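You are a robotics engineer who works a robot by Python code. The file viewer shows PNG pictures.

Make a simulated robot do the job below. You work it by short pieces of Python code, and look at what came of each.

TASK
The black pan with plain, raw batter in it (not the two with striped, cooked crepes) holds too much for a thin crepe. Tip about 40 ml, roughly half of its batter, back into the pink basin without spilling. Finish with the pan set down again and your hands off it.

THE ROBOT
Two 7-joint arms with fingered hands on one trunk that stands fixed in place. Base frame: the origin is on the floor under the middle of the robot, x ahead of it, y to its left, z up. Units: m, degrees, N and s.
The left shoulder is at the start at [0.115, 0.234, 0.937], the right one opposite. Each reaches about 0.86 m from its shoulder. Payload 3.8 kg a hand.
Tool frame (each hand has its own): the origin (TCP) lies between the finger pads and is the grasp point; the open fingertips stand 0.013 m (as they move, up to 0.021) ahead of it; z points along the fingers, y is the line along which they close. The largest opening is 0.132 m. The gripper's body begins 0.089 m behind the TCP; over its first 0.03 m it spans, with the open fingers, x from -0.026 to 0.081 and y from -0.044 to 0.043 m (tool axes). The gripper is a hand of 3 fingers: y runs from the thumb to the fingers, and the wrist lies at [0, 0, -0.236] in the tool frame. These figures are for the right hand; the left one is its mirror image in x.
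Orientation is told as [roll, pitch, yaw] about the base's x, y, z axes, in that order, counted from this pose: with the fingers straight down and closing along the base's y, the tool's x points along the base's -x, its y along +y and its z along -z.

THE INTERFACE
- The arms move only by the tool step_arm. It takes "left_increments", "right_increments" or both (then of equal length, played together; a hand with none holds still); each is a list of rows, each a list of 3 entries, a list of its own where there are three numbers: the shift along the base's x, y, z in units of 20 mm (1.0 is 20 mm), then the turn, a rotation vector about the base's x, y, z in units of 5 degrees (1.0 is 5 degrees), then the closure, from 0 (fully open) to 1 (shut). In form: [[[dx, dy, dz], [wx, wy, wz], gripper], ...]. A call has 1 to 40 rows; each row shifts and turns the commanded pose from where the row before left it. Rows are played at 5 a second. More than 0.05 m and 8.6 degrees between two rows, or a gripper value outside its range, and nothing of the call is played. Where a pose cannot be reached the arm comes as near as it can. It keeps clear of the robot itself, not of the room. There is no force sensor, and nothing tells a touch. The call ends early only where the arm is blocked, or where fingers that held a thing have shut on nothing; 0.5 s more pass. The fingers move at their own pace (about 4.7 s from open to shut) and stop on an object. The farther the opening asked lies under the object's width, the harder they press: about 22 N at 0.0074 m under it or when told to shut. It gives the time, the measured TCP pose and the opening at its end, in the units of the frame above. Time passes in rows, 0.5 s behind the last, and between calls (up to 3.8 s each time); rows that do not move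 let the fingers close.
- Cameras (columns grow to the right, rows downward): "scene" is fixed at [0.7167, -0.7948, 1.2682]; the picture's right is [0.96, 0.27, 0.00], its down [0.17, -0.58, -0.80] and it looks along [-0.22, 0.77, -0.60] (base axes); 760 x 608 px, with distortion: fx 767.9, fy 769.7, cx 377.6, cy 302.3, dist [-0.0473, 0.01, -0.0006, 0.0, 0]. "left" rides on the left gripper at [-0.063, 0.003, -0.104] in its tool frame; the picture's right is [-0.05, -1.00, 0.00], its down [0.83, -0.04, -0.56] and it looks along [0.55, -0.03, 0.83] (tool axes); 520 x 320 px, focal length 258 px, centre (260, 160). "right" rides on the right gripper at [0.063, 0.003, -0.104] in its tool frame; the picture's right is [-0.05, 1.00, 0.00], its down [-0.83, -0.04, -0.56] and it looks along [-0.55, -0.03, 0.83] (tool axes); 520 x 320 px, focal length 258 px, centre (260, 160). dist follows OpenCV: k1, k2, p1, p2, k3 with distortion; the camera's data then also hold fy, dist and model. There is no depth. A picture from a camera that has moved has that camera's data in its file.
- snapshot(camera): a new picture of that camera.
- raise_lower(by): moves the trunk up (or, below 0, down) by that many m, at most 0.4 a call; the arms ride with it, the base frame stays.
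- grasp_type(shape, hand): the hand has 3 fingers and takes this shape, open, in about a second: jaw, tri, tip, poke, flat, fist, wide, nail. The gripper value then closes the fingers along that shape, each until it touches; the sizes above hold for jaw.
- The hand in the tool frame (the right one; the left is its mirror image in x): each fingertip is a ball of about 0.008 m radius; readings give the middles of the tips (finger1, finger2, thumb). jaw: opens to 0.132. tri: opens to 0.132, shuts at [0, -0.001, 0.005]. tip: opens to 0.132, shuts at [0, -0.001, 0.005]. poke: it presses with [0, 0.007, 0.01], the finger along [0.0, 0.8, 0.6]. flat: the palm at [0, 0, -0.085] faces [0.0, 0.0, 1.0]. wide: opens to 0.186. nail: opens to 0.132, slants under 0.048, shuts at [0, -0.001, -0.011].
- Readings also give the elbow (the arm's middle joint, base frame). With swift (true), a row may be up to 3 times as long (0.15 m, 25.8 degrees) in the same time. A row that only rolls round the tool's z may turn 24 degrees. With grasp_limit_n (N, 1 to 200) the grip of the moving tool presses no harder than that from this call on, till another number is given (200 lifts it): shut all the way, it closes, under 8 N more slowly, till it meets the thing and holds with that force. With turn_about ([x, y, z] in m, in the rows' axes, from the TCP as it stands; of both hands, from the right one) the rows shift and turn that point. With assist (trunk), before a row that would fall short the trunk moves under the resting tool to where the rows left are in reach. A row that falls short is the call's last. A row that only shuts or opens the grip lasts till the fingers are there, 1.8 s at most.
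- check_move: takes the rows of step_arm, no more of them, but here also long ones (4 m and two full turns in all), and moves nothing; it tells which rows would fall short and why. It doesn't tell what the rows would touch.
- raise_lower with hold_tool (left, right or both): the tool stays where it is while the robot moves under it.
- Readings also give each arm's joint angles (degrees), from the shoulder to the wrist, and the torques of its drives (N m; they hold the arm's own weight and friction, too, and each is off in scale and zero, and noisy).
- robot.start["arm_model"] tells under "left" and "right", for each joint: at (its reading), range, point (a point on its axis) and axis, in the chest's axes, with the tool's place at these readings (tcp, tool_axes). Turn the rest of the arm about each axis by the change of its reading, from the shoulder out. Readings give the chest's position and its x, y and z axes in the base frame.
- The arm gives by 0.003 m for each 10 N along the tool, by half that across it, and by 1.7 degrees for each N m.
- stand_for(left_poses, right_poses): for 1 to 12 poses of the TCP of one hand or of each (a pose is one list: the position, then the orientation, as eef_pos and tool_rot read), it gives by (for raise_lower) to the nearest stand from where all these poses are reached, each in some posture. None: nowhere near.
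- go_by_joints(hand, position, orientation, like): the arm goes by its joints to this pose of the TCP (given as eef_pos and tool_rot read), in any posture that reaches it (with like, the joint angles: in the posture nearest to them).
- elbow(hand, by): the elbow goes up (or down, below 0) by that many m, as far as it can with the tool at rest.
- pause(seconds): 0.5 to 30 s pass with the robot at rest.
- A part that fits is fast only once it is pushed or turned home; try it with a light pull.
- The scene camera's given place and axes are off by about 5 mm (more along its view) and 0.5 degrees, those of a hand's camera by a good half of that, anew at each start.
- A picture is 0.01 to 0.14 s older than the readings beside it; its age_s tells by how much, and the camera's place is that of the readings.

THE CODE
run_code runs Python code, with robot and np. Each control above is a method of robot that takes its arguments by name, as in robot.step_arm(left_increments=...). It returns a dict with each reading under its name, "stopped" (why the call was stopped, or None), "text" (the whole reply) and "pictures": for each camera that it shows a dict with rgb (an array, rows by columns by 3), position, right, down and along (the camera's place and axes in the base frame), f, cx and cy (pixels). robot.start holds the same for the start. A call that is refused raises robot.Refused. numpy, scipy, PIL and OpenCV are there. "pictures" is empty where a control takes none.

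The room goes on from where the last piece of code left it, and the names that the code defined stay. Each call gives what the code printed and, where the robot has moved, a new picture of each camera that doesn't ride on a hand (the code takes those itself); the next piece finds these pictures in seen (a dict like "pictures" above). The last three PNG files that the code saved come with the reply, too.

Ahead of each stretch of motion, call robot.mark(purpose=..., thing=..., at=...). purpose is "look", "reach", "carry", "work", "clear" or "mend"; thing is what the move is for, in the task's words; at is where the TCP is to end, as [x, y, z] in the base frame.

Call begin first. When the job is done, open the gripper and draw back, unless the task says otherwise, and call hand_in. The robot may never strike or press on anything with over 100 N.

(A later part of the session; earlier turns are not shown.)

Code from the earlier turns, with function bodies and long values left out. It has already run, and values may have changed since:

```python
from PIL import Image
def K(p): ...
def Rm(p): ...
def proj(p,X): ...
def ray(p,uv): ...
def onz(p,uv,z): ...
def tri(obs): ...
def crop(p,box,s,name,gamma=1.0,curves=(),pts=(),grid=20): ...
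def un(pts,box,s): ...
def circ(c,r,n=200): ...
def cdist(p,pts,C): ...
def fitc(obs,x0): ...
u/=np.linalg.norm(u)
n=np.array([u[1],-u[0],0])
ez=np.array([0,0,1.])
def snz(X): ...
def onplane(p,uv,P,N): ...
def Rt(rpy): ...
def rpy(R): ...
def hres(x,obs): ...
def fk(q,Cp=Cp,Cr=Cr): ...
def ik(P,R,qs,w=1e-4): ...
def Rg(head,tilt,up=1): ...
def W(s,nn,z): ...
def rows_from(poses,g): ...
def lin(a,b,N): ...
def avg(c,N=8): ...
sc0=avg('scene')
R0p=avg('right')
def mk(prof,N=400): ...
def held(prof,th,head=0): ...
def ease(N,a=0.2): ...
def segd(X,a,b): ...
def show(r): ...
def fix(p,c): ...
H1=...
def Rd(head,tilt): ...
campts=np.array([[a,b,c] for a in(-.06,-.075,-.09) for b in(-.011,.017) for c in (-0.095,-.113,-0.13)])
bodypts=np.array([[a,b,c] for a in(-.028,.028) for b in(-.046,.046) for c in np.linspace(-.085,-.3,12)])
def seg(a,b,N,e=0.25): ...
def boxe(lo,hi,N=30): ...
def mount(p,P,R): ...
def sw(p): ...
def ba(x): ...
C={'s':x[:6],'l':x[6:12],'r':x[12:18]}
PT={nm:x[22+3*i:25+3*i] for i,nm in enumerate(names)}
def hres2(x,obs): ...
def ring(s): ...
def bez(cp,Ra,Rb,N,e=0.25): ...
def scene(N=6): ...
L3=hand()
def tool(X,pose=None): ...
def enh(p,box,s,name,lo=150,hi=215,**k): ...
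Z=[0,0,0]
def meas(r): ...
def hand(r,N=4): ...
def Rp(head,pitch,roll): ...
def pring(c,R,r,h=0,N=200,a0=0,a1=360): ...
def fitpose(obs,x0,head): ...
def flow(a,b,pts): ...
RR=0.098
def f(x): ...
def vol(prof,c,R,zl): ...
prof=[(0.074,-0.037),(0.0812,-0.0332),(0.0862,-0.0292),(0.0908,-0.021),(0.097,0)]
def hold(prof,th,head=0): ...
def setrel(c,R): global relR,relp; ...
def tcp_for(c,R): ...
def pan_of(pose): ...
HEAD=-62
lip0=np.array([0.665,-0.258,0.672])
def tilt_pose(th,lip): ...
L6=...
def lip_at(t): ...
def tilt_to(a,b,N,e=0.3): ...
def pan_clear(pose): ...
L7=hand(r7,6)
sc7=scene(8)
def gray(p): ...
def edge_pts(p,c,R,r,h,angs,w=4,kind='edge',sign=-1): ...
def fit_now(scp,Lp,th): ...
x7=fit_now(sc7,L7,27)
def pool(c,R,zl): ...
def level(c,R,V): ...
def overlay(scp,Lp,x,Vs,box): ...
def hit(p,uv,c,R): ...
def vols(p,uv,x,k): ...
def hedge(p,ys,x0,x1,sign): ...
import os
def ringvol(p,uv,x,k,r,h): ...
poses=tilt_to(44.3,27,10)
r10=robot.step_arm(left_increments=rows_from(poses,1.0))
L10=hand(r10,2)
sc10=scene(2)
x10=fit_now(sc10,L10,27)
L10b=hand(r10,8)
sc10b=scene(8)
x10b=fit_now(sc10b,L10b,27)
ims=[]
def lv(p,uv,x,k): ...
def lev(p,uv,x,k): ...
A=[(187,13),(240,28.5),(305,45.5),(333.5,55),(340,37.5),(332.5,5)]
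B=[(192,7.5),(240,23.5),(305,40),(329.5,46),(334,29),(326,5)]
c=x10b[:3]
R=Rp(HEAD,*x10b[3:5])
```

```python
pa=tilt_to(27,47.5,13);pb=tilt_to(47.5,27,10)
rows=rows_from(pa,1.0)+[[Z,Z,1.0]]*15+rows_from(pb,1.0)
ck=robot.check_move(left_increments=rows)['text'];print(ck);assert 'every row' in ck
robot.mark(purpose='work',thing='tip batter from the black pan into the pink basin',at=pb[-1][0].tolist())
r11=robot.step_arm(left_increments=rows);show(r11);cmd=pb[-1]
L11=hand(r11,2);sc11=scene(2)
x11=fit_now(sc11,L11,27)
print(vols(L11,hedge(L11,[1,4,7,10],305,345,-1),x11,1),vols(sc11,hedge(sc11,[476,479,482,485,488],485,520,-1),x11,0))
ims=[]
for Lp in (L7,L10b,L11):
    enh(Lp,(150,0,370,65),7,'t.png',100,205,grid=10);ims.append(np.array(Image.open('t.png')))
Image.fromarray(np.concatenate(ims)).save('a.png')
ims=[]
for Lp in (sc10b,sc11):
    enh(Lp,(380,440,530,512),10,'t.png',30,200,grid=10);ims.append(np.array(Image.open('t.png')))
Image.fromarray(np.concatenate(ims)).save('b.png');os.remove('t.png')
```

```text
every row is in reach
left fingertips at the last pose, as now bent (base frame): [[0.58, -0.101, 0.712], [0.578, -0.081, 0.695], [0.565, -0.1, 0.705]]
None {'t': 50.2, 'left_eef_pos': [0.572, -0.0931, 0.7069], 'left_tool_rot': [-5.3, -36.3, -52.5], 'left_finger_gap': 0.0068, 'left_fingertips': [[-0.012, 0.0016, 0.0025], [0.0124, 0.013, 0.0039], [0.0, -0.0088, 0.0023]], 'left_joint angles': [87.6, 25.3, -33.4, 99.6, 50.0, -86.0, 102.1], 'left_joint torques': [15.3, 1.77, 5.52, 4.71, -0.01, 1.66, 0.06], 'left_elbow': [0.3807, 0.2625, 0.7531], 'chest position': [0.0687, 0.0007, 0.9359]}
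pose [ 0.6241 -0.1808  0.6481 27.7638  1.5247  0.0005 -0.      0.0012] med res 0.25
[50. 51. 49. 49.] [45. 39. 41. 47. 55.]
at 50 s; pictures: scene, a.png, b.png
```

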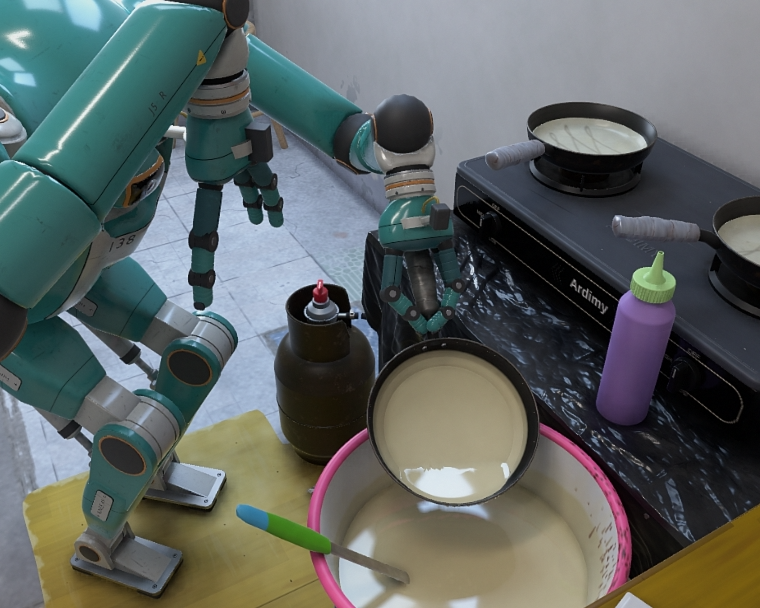

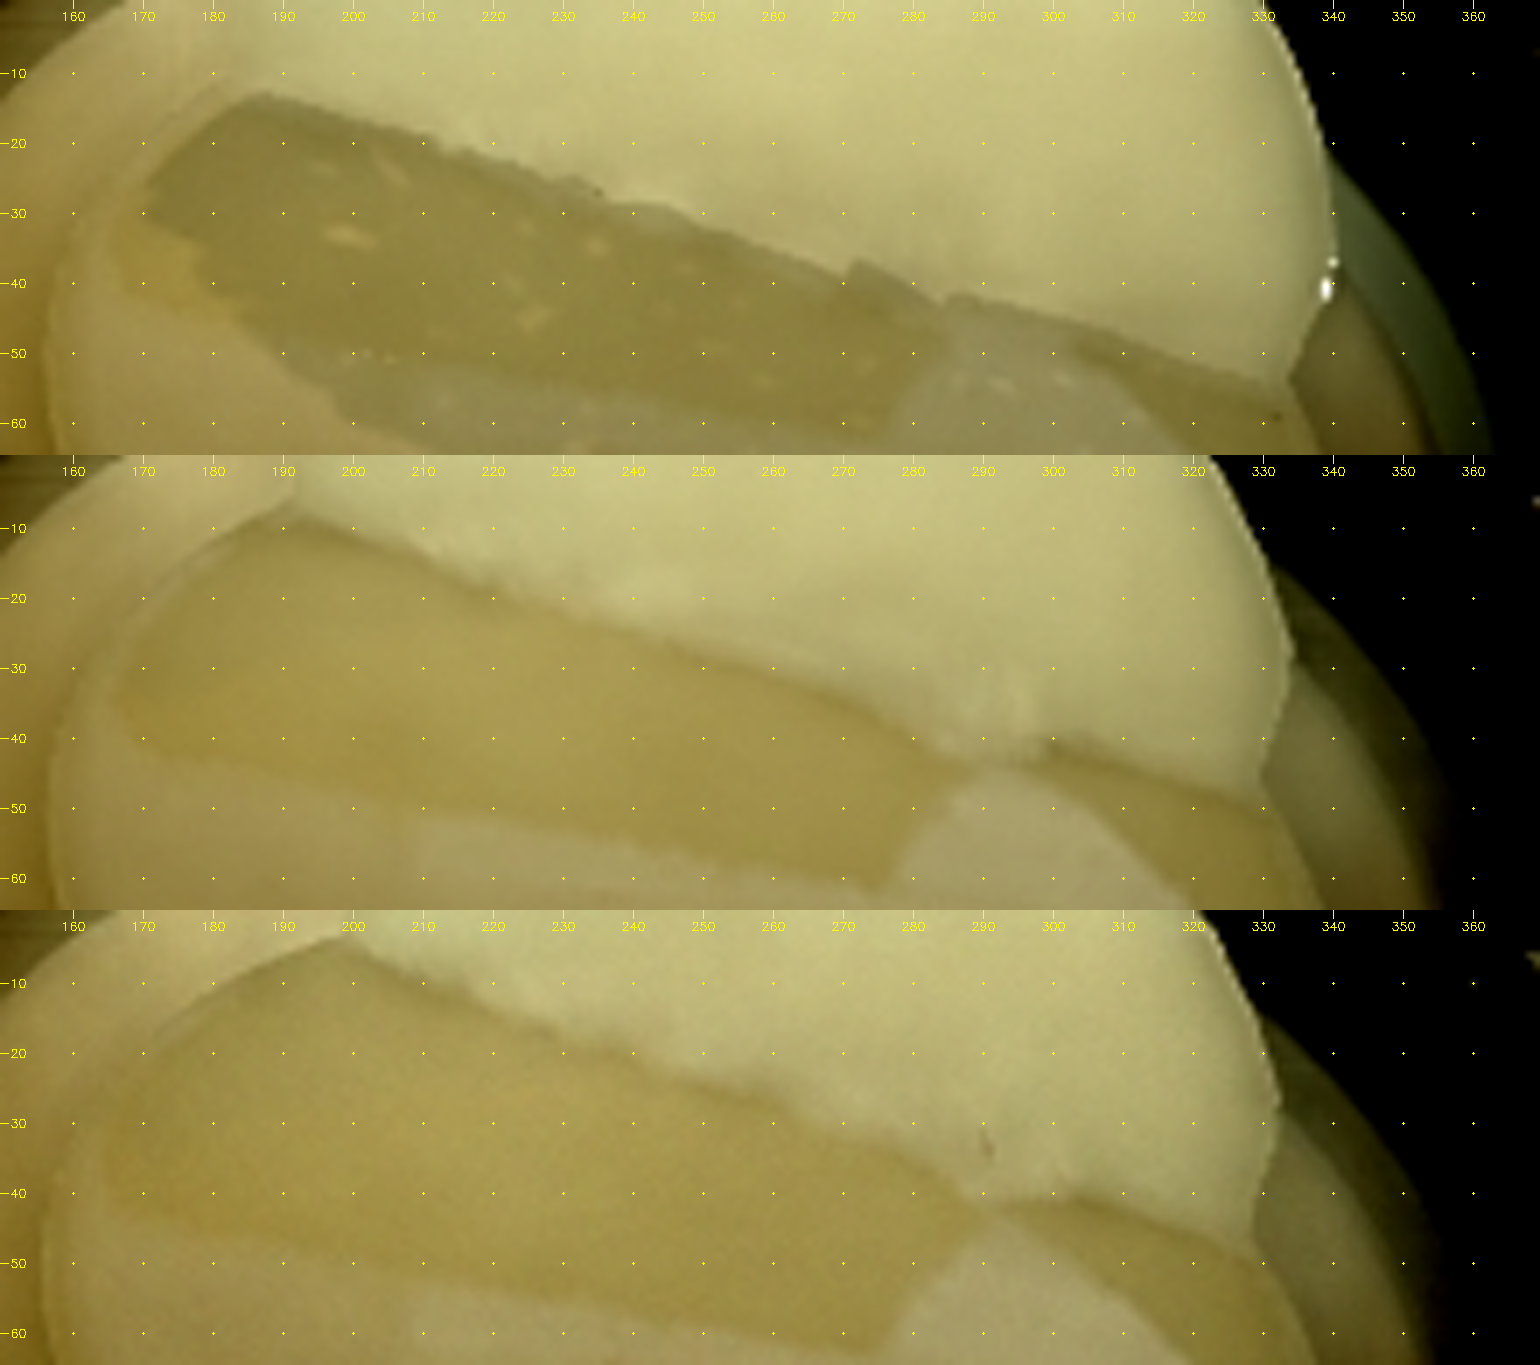

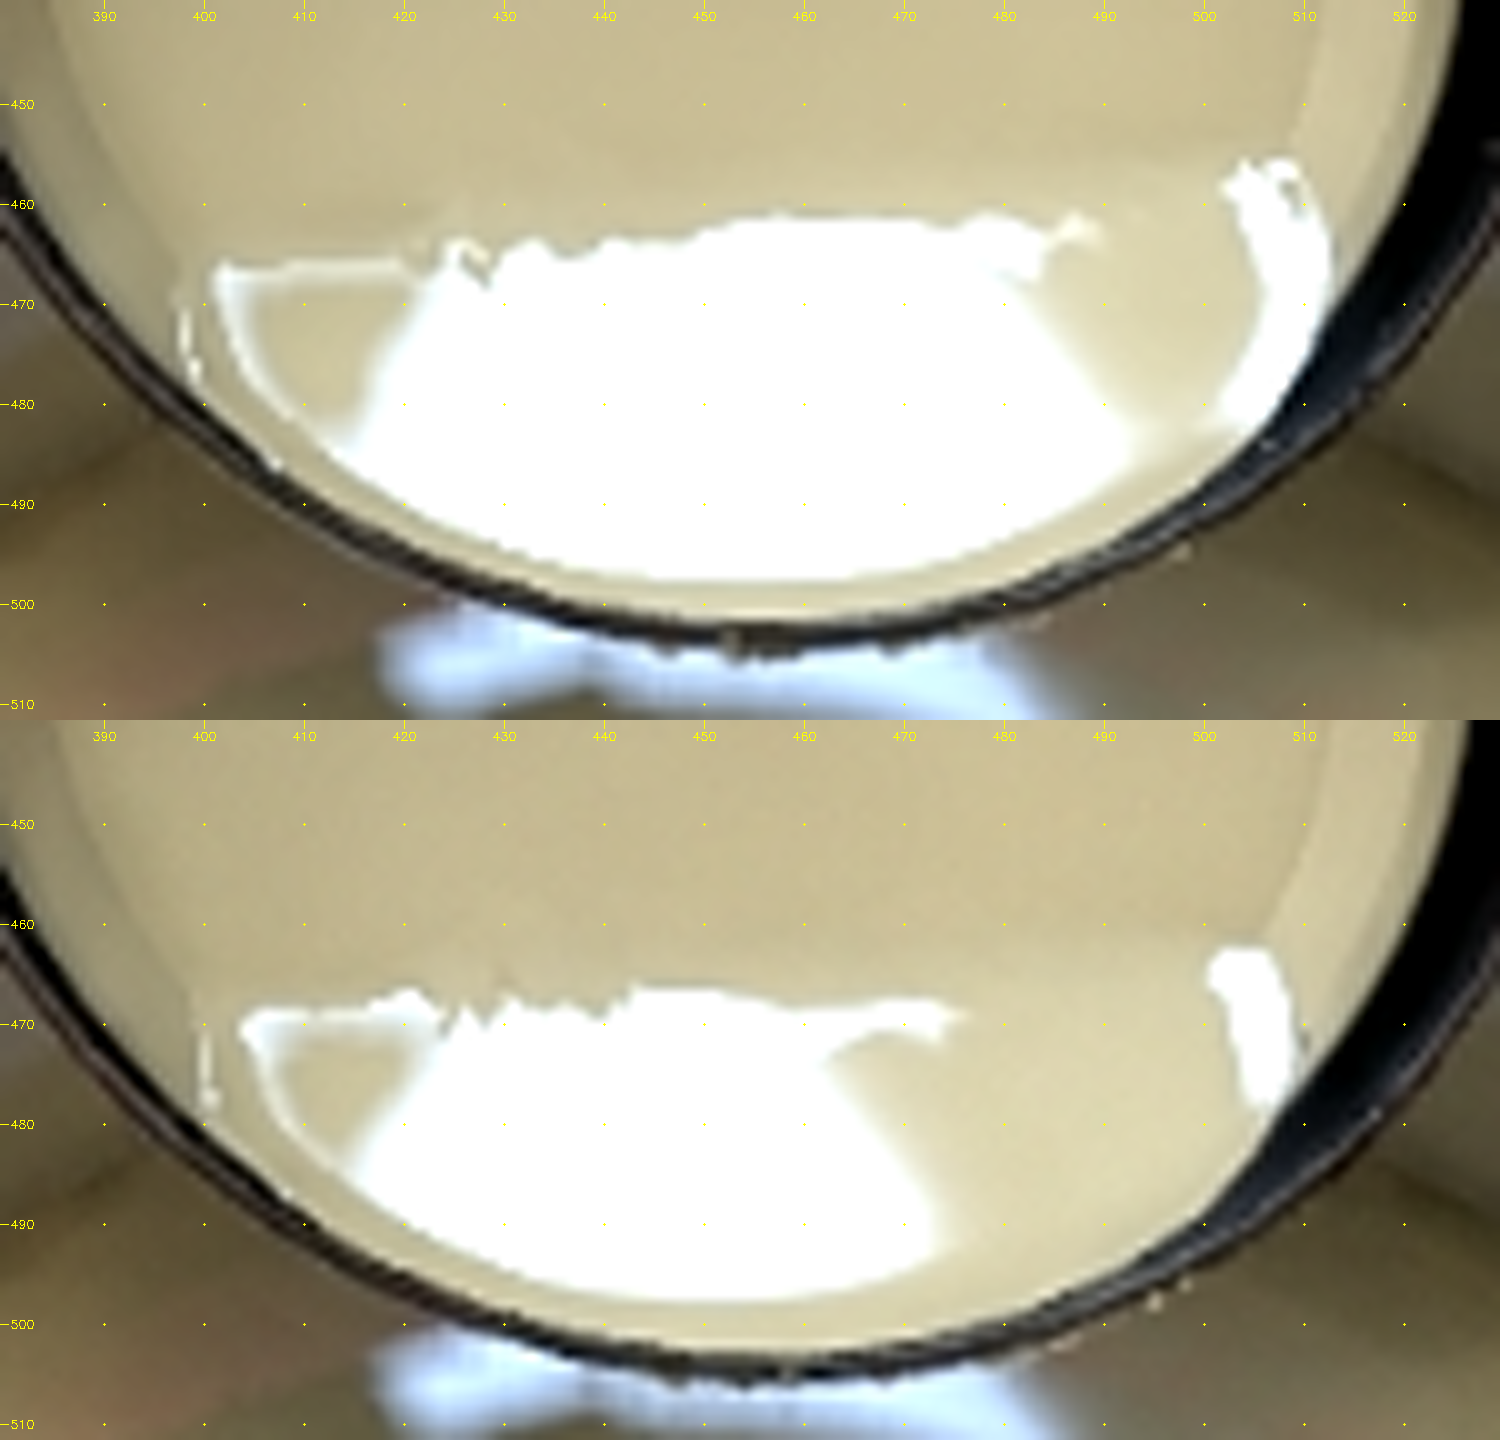

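```python
A=[(396.5,462),(415,460.8),(430,456.5),(460,455),(485.5,455),(507,451),(511.5,450.5),(392,468),(517.5,463)]
B=[(404.7,470),(413,469),(430,467.5),(450,466.5),(473,469),(502,463.7),(505.5,463.3),(400,474),(509.8,473)]
d=lev(sc7,A,x7,0)-lev(sc11,B,x11,0);print(d.round(1),[(V1,round(vol(prof,c,R,level(c,R,V1)+d.mean()/1000)-V1,1)) for V1 in (31,35,39)])
setrel(x11[:3],Rp(HEAD,x11[3],x11[4]))
c_end=np.array([0.6786,0.0211,0.6406])-0.006*n+0.004*u;R_end=Rp(-42,0,0)
cA,RA=pan_of(cmd)
N=36;T=np.arange(N+1)
def sm(t): t=np.clip(t,0,1);return t*t*(3-2*t)
c_lv=lip0-RR*Rp(HEAD,1,0)[:,0]
back=bez([c_lv,c_lv+[0,0.09,0.003],c_end+[-0.03,-0.03,0.04],c_end+[0,0,0.010]],Rp(HEAD,1,0),R_end,25,0.4)
pp=[]
for i in T:
    th=x11[3]+(1-x11[3])*sm(i/14);Rr_=Rp(HEAD,th,x11[4]*(1-sm(i/14)))
    cc=lip_at(th)-RR*Rr_[:,0]+(cA-(lip_at(x11[3])-RR*RA[:,0]))*(1-sm(i/14))
    cb,Rb=back[max(0,i-11)]
    pp.append((cc+cb-back[0][0],Rb@back[0][1].T@Rr_))
poses=[tcp_for(*p) for p in pp];print(np.abs(poses[0][0]-cmd[0]).max());poses[0]=cmd
h1=min(segd(p+np.r_[campts,bodypts]@r.T,*H1).min()-0.012 for p,r in poses);bt=min(np.linalg.norm(c[:2]-PT['bottle'][:2]) for c,R in pp)-0.131;bs=min(pan_clear(p) for p in poses)
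print('handle1',h1,'bottle',bt,'basin',bs,'n max',max(snz(c)[0,1] for c,R in pp))
print('bottom z',np.array([pring(c,R,0.078,-0.039)[:,2].min() for c,R in pp]).round(3))
rows=rows_from(poses,1.0);ck=robot.check_move(left_increments=rows)['text'];print(ck)
assert 'every row' in ck and min(h1,bt,bs)>0.018
robot.mark(purpose='carry',thing='the black pan with raw batter',at=poses[-1][0].tolist())
r12=robot.step_arm(left_increments=rows);show(r12);cmd=poses[-1]
L12=hand(r12,2);sc12=scene(2);c12,R12=pan_of(cmd)
crop(L12,(0,0,520,320),3,'a.png',0.7,[proj(L12,pring(c12,R12,RR))])
crop(sc12,(380,130,620,400),5,'b.png',0.6,[proj(sc12,pring(c12,R12,RR))])
```

```text
[5.7 5.  6.5 5.8 6.7 6.1 6.6 5.8 6.6] [(31, np.float64(39.1)), (35, np.float64(41.3)), (39, np.float64(43.4))]
1.3877787807814457e-17
handle1 0.03289818749594971 bottle 0.03461770516566126 basin 0.02199314178821894 n max -0.007893072718096469
bottom z [0.577 0.577 0.578 0.582 0.587 0.593 0.599 0.606 0.613 0.62  0.626 0.631 0.634 0.634 0.634 0.634 0.634 0.634 0.635 0.635 0.635 0.636 0.636 0.636 0.635 0.635
 0.633 0.631 0.629 0.626 0.623 0.62  0.617 0.615 0.613 0.612 0.612]
every row is in reach
left fingertips at the last pose, as now bent (base frame): [[0.589, 0.092, 0.665], [0.587, 0.104, 0.641], [0.578, 0.086, 0.656]]
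None {'t': 57.9, 'left_eef_pos': [0.5817, 0.0947, 0.6541], 'left_tool_rot': [-18.2, -62.8, -22.6], 'left_finger_gap': 0.0068, 'left_fingertips': [[-0.012, 0.0016, 0.0025], [0.0124, 0.013, 0.0039], [0.0, -0.0088, 0.0023]], 'left_joint angles': [44.9, 38.8, -11.7, 119.4, 43.1, -49.2, 95.7], 'left_joint torques': [8.74, 4.43, 4.1, 6.63, 0.09, 2.28, 0.16], 'left_elbow': [0.1959, 0.4077, 0.6583], 'chest position': [0.0684, 0.0008, 0.9364]}
at 58 s; pictures: scene, a.png, b.png
```

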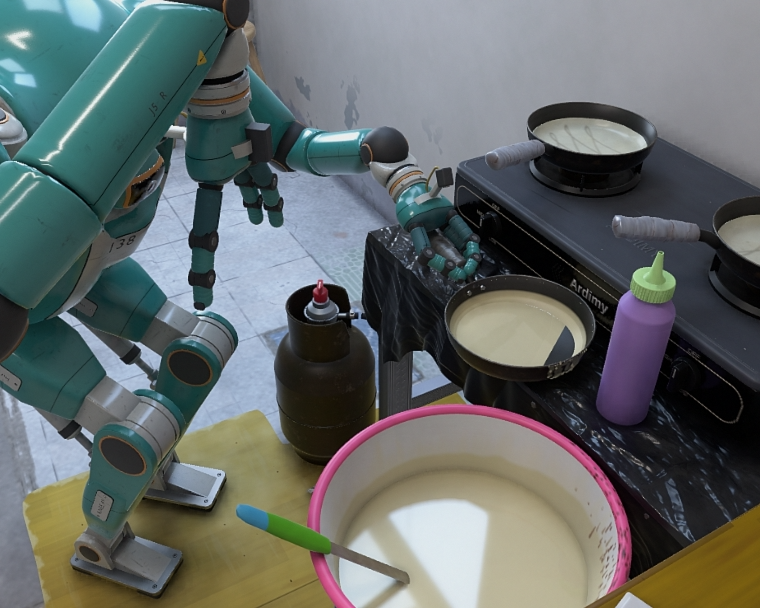

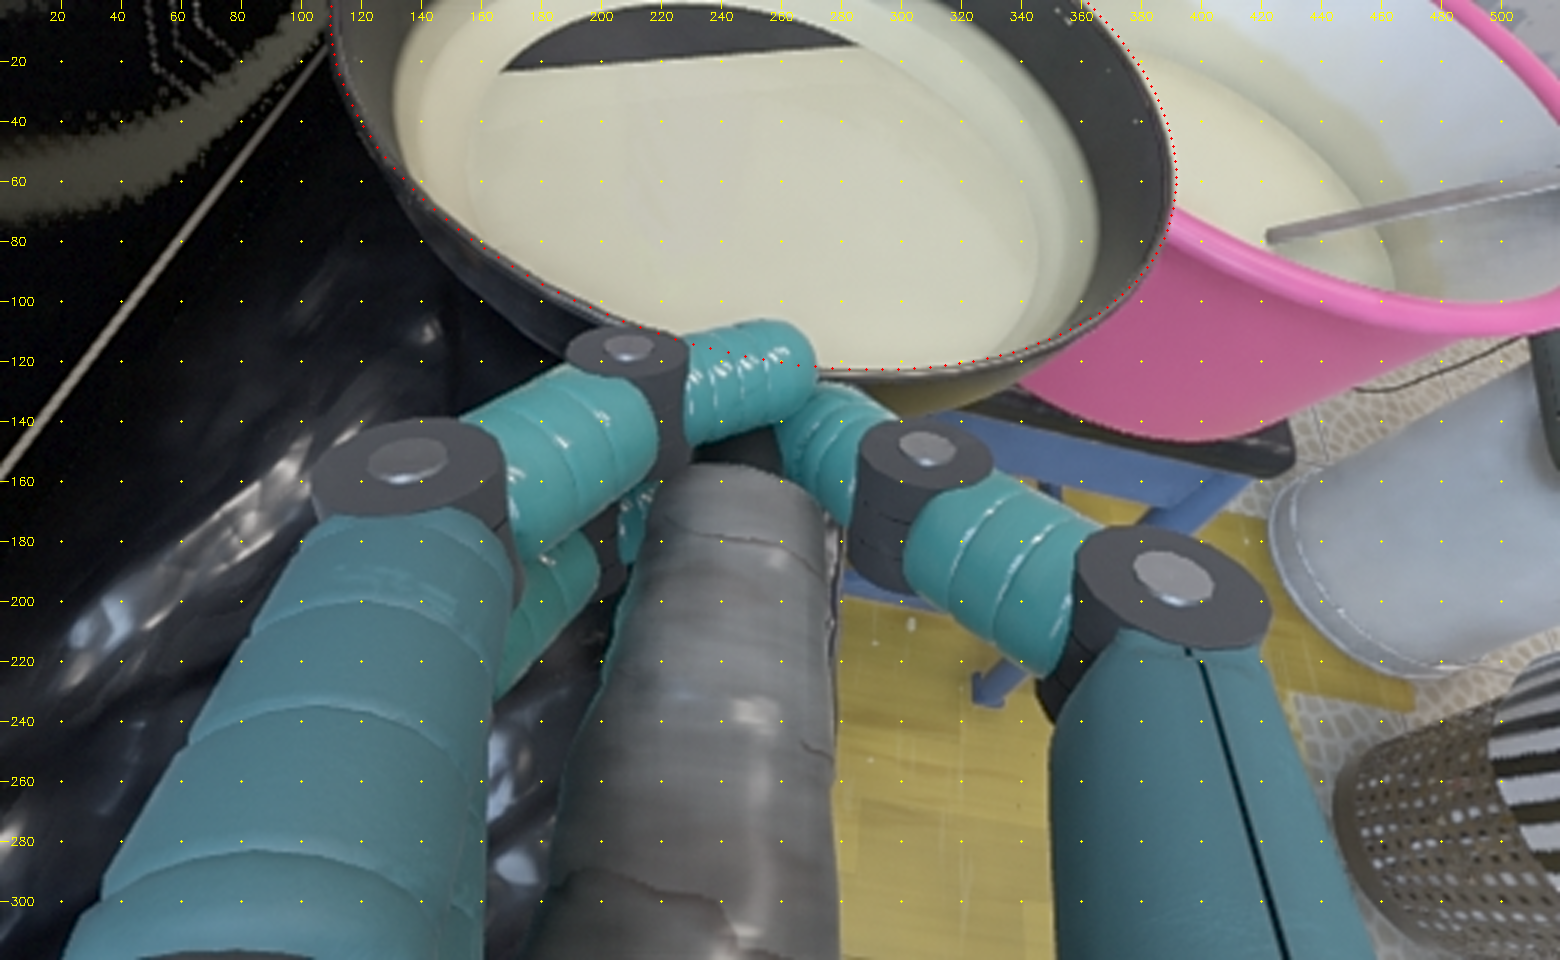

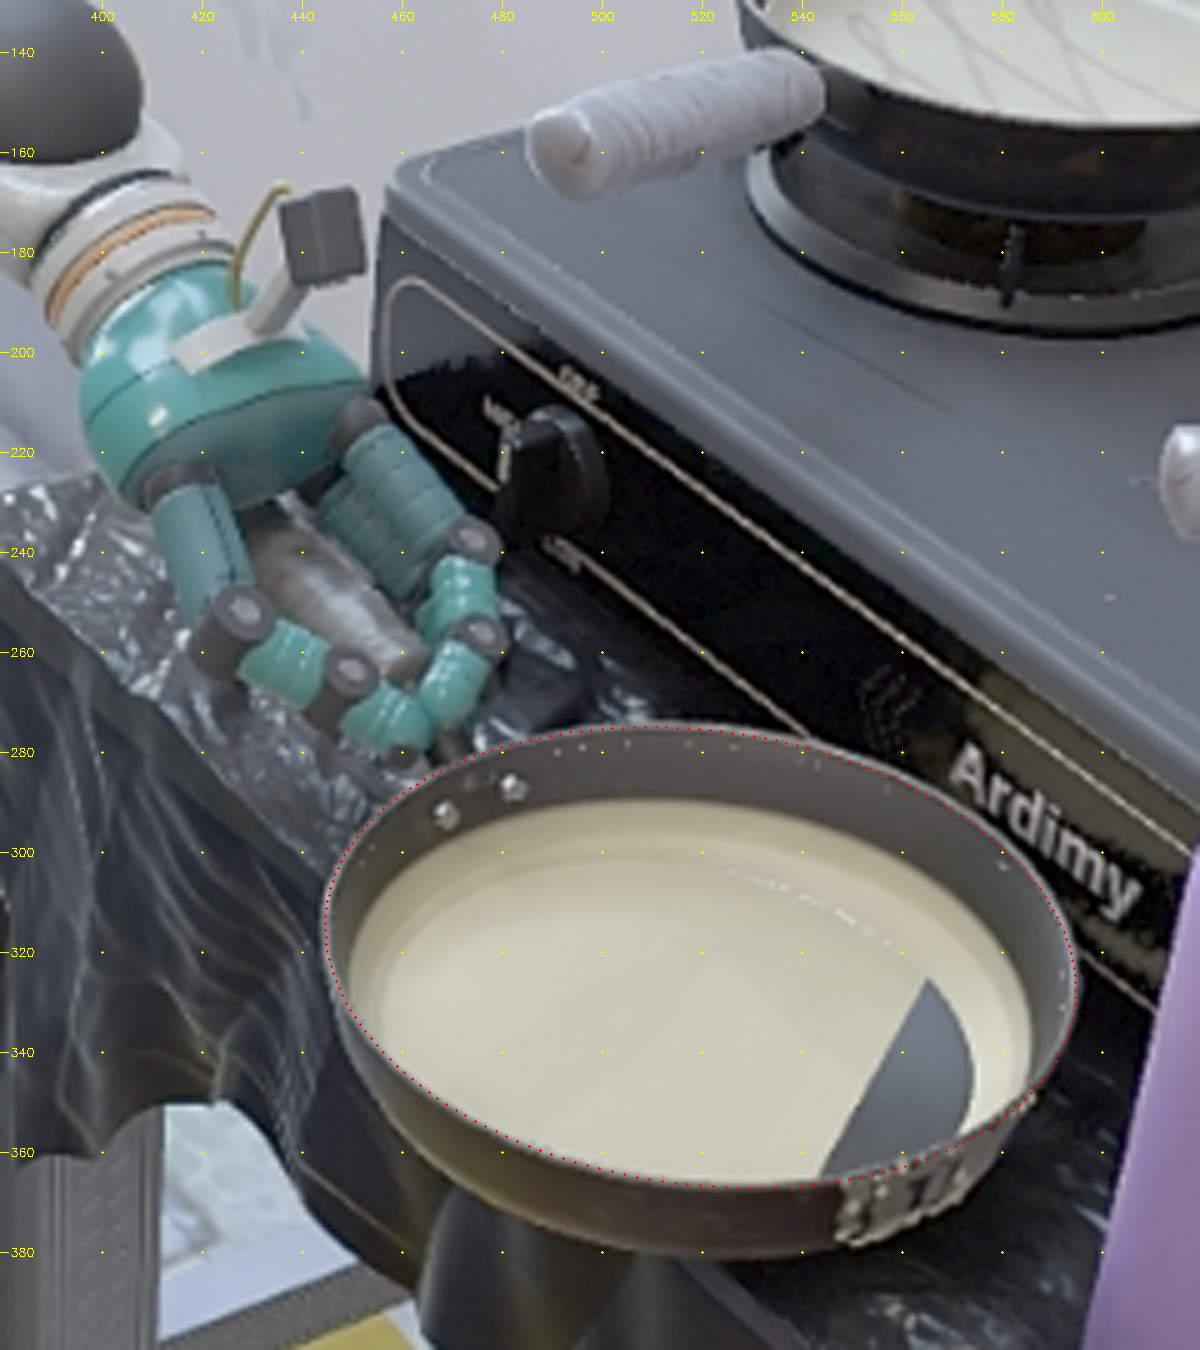

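```python
D=tcp_for(c_end+[0,0,-0.0025],Rp(-42,0.6,0))
poses=seg(cmd,D,6,0.4)
robot.mark(purpose='carry',thing='the black pan with raw batter',at=D[0].tolist())
r13=robot.step_arm(left_increments=rows_from(poses,1.0));show(r13);cmd=D
if r13['left_joint torques'][5]<1.9:
    robot.mark(purpose='clear',thing='the black pan with raw batter',at=D[0].tolist())
    r13=robot.step_arm(left_increments=[[Z,Z,0.6]]);show(r13)
L13=hand(r13,2);sc13=scene(2)
crop(L13,(0,0,520,320),3,'a.png',0.7,[proj(L13,pring(c_end,R_end,RR))])
crop(sc13,(380,130,620,400),5,'b.png',0.6,[proj(sc13,pring(c_end,R_end,RR))])
```

```text
None {'t': 59.3, 'left_eef_pos': [0.5826, 0.0948, 0.6465], 'left_tool_rot': [-17.9, -62.6, -22.7], 'left_finger_gap': 0.0068, 'left_fingertips': [[-0.012, 0.0016, 0.0025], [0.0124, 0.013, 0.0039], [0.0, -0.0088, 0.0023]], 'left_joint angles': [44.6, 38.4, -12.3, 118.3, 43.0, -48.4, 95.0], 'left_joint torques': [7.44, 4.7, 3.38, 5.28, 0.16, 1.88, 0.06], 'left_elbow': [0.1959, 0.4039, 0.6559], 'chest position': [0.0683, 0.0008, 0.9364]}
None {'t': 61.0, 'left_eef_pos': [0.5822, 0.094, 0.6454], 'left_tool_rot': [-17.8, -62.4, -22.8], 'left_finger_gap': 0.0529, 'left_fingertips': [[-0.012, 0.0347, 0.006], [0.0123, 0.0337, 0.0046], [-0.0003, -0.0344, 0.0037]], 'left_joint angles': [44.7, 38.4, -12.3, 118.2, 42.9, -48.6, 95.1], 'left_joint torques': [5.6, 4.94, 2.89, 4.99, 0.01, 1.08, 0.11], 'left_elbow': [0.196, 0.4043, 0.656], 'chest position': [0.0681, 0.0008, 0.9364]}
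at 61 s; pictures: scene, a.png, b.png
```

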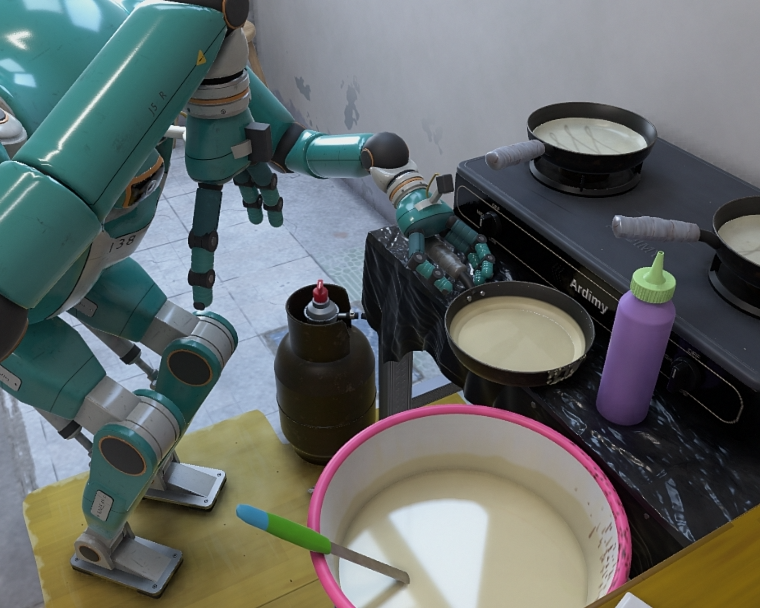

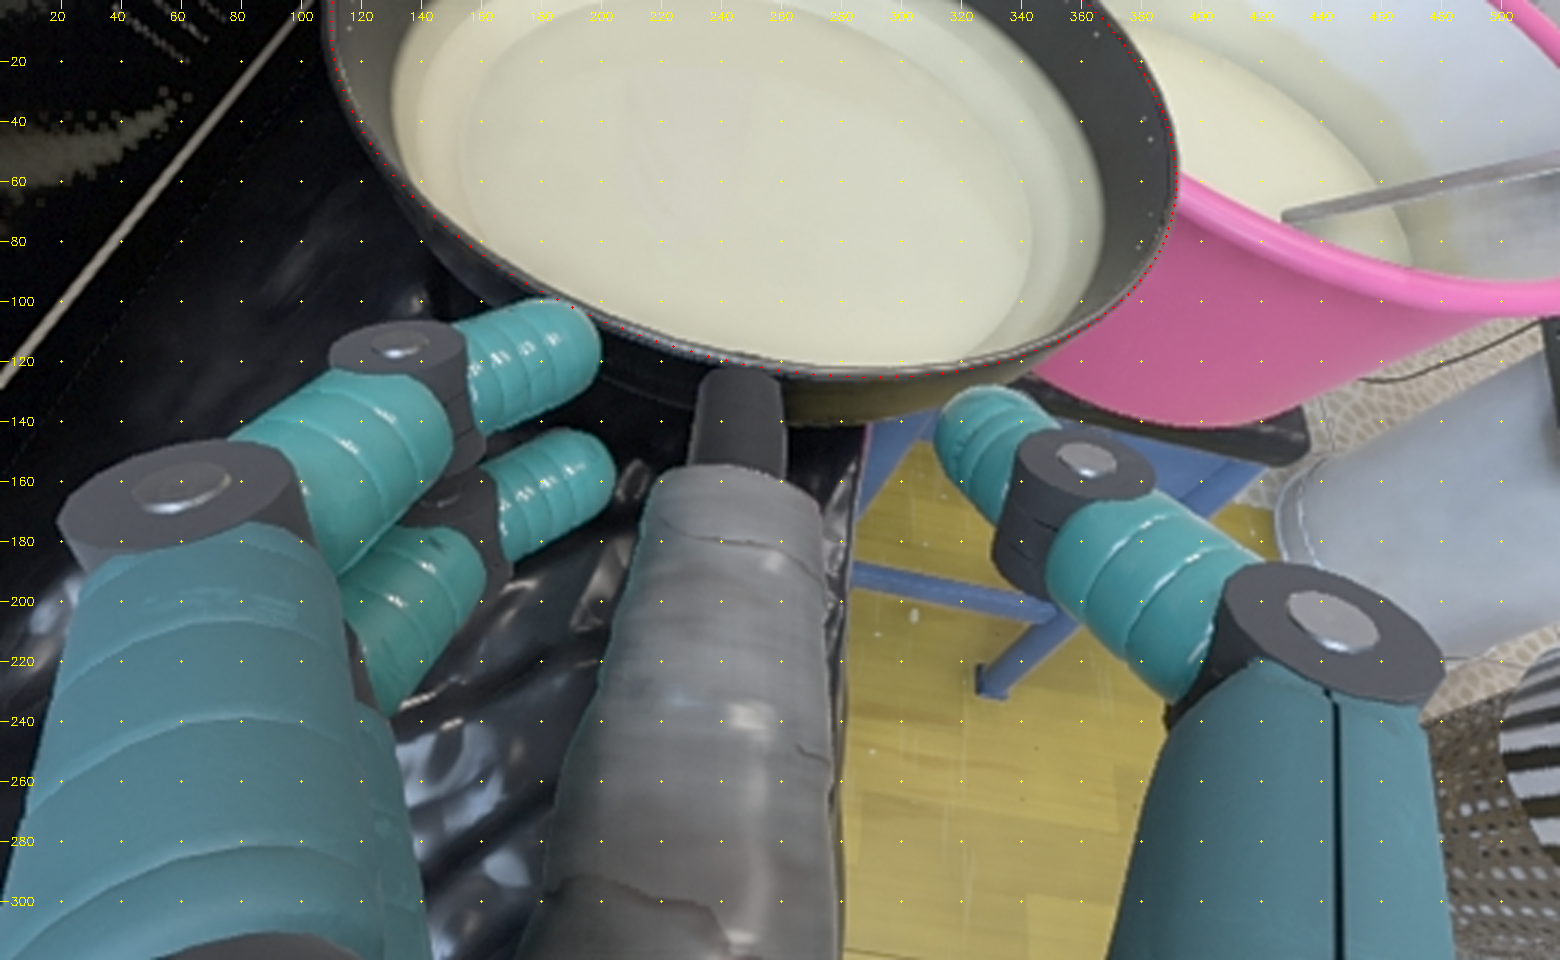

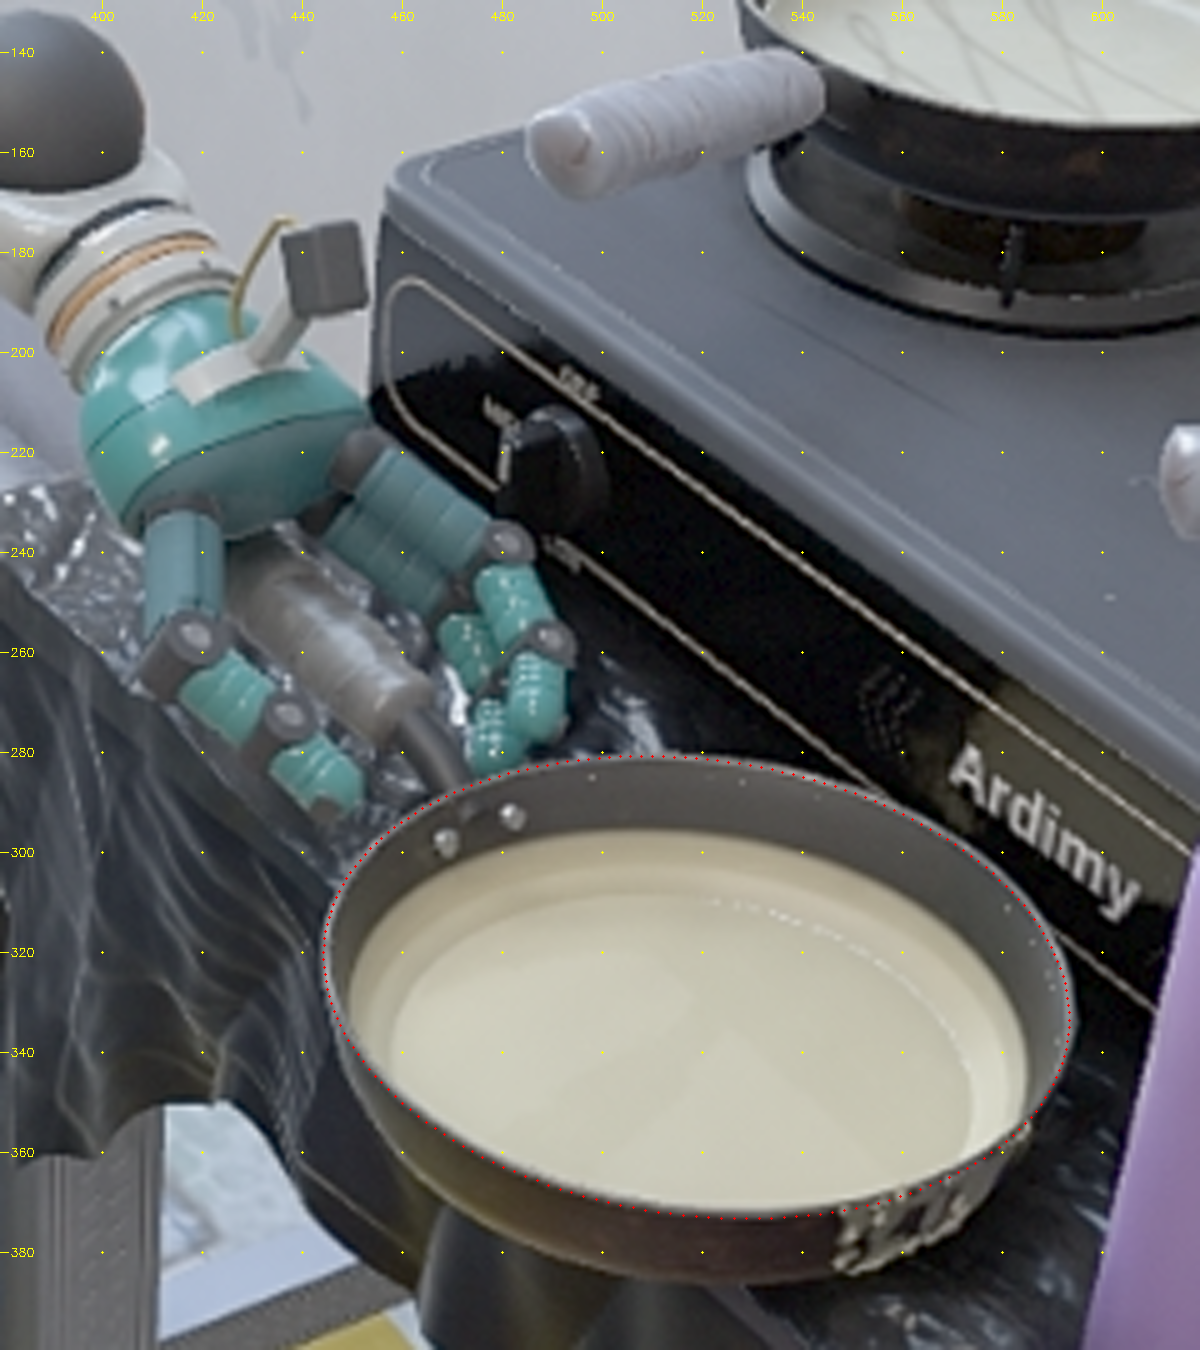

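```python
E=(W(0.21,-0.09,0.80),Rd(-42,42))
poses=bez([cmd[0],cmd[0]+0.02*u+0.05*ez,W(0.20,-0.035,0.745),E[0]],cmd[1],E[1],20,0.3)
g=np.array([0.6 if p[0][2]<0.685 else 0.0 for p in poses[1:]]);k=np.argmax(g==0);g[k:]=np.linspace(0.6,0,len(g)-k+1)[1:]
def fpts(gg): w=0.017+0.066*(1-gg);return np.array([[x,s*max(w,y),z] for x in(-.024,.024) for s in(-1,1) for y,z in((0,0.015),(0.066,-0.048))])
cl=np.array([segd(p+np.r_[campts,bodypts,fpts(gg)]@r.T,*H1).min()-0.014 for (p,r),gg in zip(poses[1:],g)]);print(cl.round(3))
rows=rows_from(poses,g);ck=robot.check_move(left_increments=rows)['text'];print(ck)
assert 'every row' in ck and cl.min()>0.02
robot.mark(purpose='clear',thing='the black pan with raw batter',at=E[0].tolist())
r14=robot.step_arm(left_increments=rows);show(r14);cmd=E
sc14=scene(6);R14=fix(avg('right',4),C['r'])
print('moved px',flow(sc0,sc14,[(655,280),(492,160),(617,226),(482,222),(674,373),(265,520),(622,555)]))
ims=[]
for p in (sc0,sc14):
    crop(p,(400,210,660,440),3,'t.png',0.6,grid=0);ims.append(np.array(Image.open('t.png')))
Image.fromarray(np.concatenate(ims,1)).save('a.png')
ims=[]
for p in (R0p,R14):
    crop(p,(110,20,440,280),2,'t.png',0.7,grid=0);ims.append(np.array(Image.open('t.png')))
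Image.fromarray(np.concatenate(ims,1)).save('b.png');os.remove('t.png')
enh(sc14,(436,275,606,395),9,'c.png',80,200,grid=10)
```

```text
[0.037 0.035 0.032 0.029 0.028 0.031 0.039 0.049 0.046 0.043 0.044 0.038 0.033 0.031 0.032 0.035 0.038 0.04  0.04  0.038]
left hand would fall short: row 17, 19 (row 17: joint 4 at its end (1 is at the shoulder); short by 0.007 m and 1.0 degrees; another posture of the arm reaches the last pose; with assist the robot looks for a place from which the rows are in reach)
left fingertips at the last pose, as now bent (base frame): [[0.507, 0.124, 0.806], [0.494, 0.134, 0.788], [0.453, 0.078, 0.798]]
Traceback (most recent call last):
  File "code40", line 8, in <module>
    assert 'every row' in ck and cl.min()>0.02
           ^^^^^^^^^^^^^^^^^^^^^^^^^^^^^^^^^^^
AssertionError
at 61 s; pictures: scene
```

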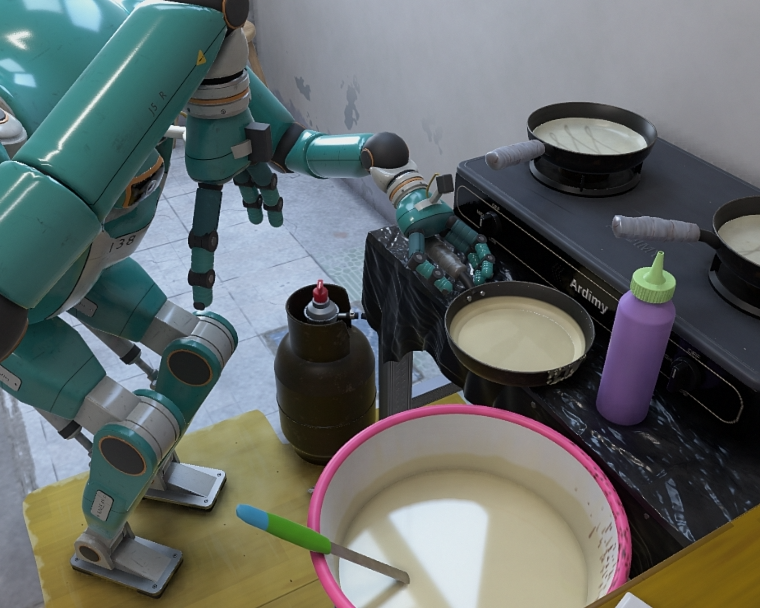

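```python
E=(W(0.195,-0.085,0.795),Rd(-47,52))
poses=bez([cmd[0],cmd[0]+0.02*u+0.05*ez,W(0.195,-0.04,0.74),E[0]],cmd[1],E[1],20,0.3)
g=np.array([0.6 if p[0][2]<0.685 else 0.0 for p in poses[1:]]);k=np.argmax(g==0);g[k:]=np.linspace(0.6,0,len(g)-k+1)[1:]
cl=np.array([segd(p+np.r_[campts,bodypts,fpts(gg)]@r.T,*H1).min()-0.014 for (p,r),gg in zip(poses[1:],g)]);print(cl.round(3))
rows=rows_from(poses,g);ck=robot.check_move(left_increments=rows)['text'];print(ck)
assert 'every row' in ck and cl.min()>0.02
robot.mark(purpose='clear',thing='the black pan with raw batter',at=E[0].tolist())
r14=robot.step_arm(left_increments=rows);show(r14);cmd=E
sc14=scene(6);R14=fix(avg('right',4),C['r'])
print('moved px',flow(sc0,sc14,[(655,280),(492,160),(617,226),(482,222),(674,373),(265,520),(622,555)]))
ims=[]
for p in (sc0,sc14):
    crop(p,(400,210,660,440),3,'t.png',0.6,grid=0);ims.append(np.array(Image.open('t.png')))
Image.fromarray(np.concatenate(ims,1)).save('a.png')
ims=[]
for p in (R0p,R14):
    crop(p,(110,20,440,280),2,'t.png',0.7,grid=0);ims.append(np.array(Image.open('t.png')))
Image.fromarray(np.concatenate(ims,1)).save('b.png');os.remove('t.png')
enh(sc14,(436,275,606,395),9,'c.png',80,200,grid=10)
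```

```text
[0.037 0.035 0.031 0.028 0.026 0.028 0.034 0.042 0.041 0.035 0.032 0.033 0.037 0.034 0.032 0.031 0.032 0.032 0.031 0.029]
every row is in reach
left fingertips at the last pose, as now bent (base frame): [[0.523, 0.113, 0.799], [0.509, 0.127, 0.784], [0.465, 0.073, 0.792]]
None {'t': 65.4, 'left_eef_pos': [0.4889, 0.0996, 0.7953], 'left_tool_rot': [0.1, -37.8, -47.0], 'left_finger_gap': 0.1311, 'left_fingertips': [[-0.0117, 0.074, 0.0044], [0.0116, 0.074, 0.0058], [0.0, -0.0745, 0.0047]], 'left_joint angles': [77.0, 54.1, -13.1, 135.9, 68.7, -97.6, 117.3], 'left_joint torques': [9.25, 5.34, 3.73, 0.83, -0.12, 0.77, 0.16], 'left_elbow': [0.3368, 0.4258, 0.7896], 'chest position': [0.0681, 0.0007, 0.9366]}
moved px [[0.05000000074505806, -0.009999999776482582], [-0.019999999552965164, 0.05999999865889549], [0.019999999552965164, -0.03999999910593033], [0.0, 0.029999999329447746], [0.0, 0.0], [-0.30000001192092896, -0.019999999552965164], [-0.03999999910593033, 0.07000000029802322]]
at 65 s; pictures: scene, a.png, b.png, c.png
```

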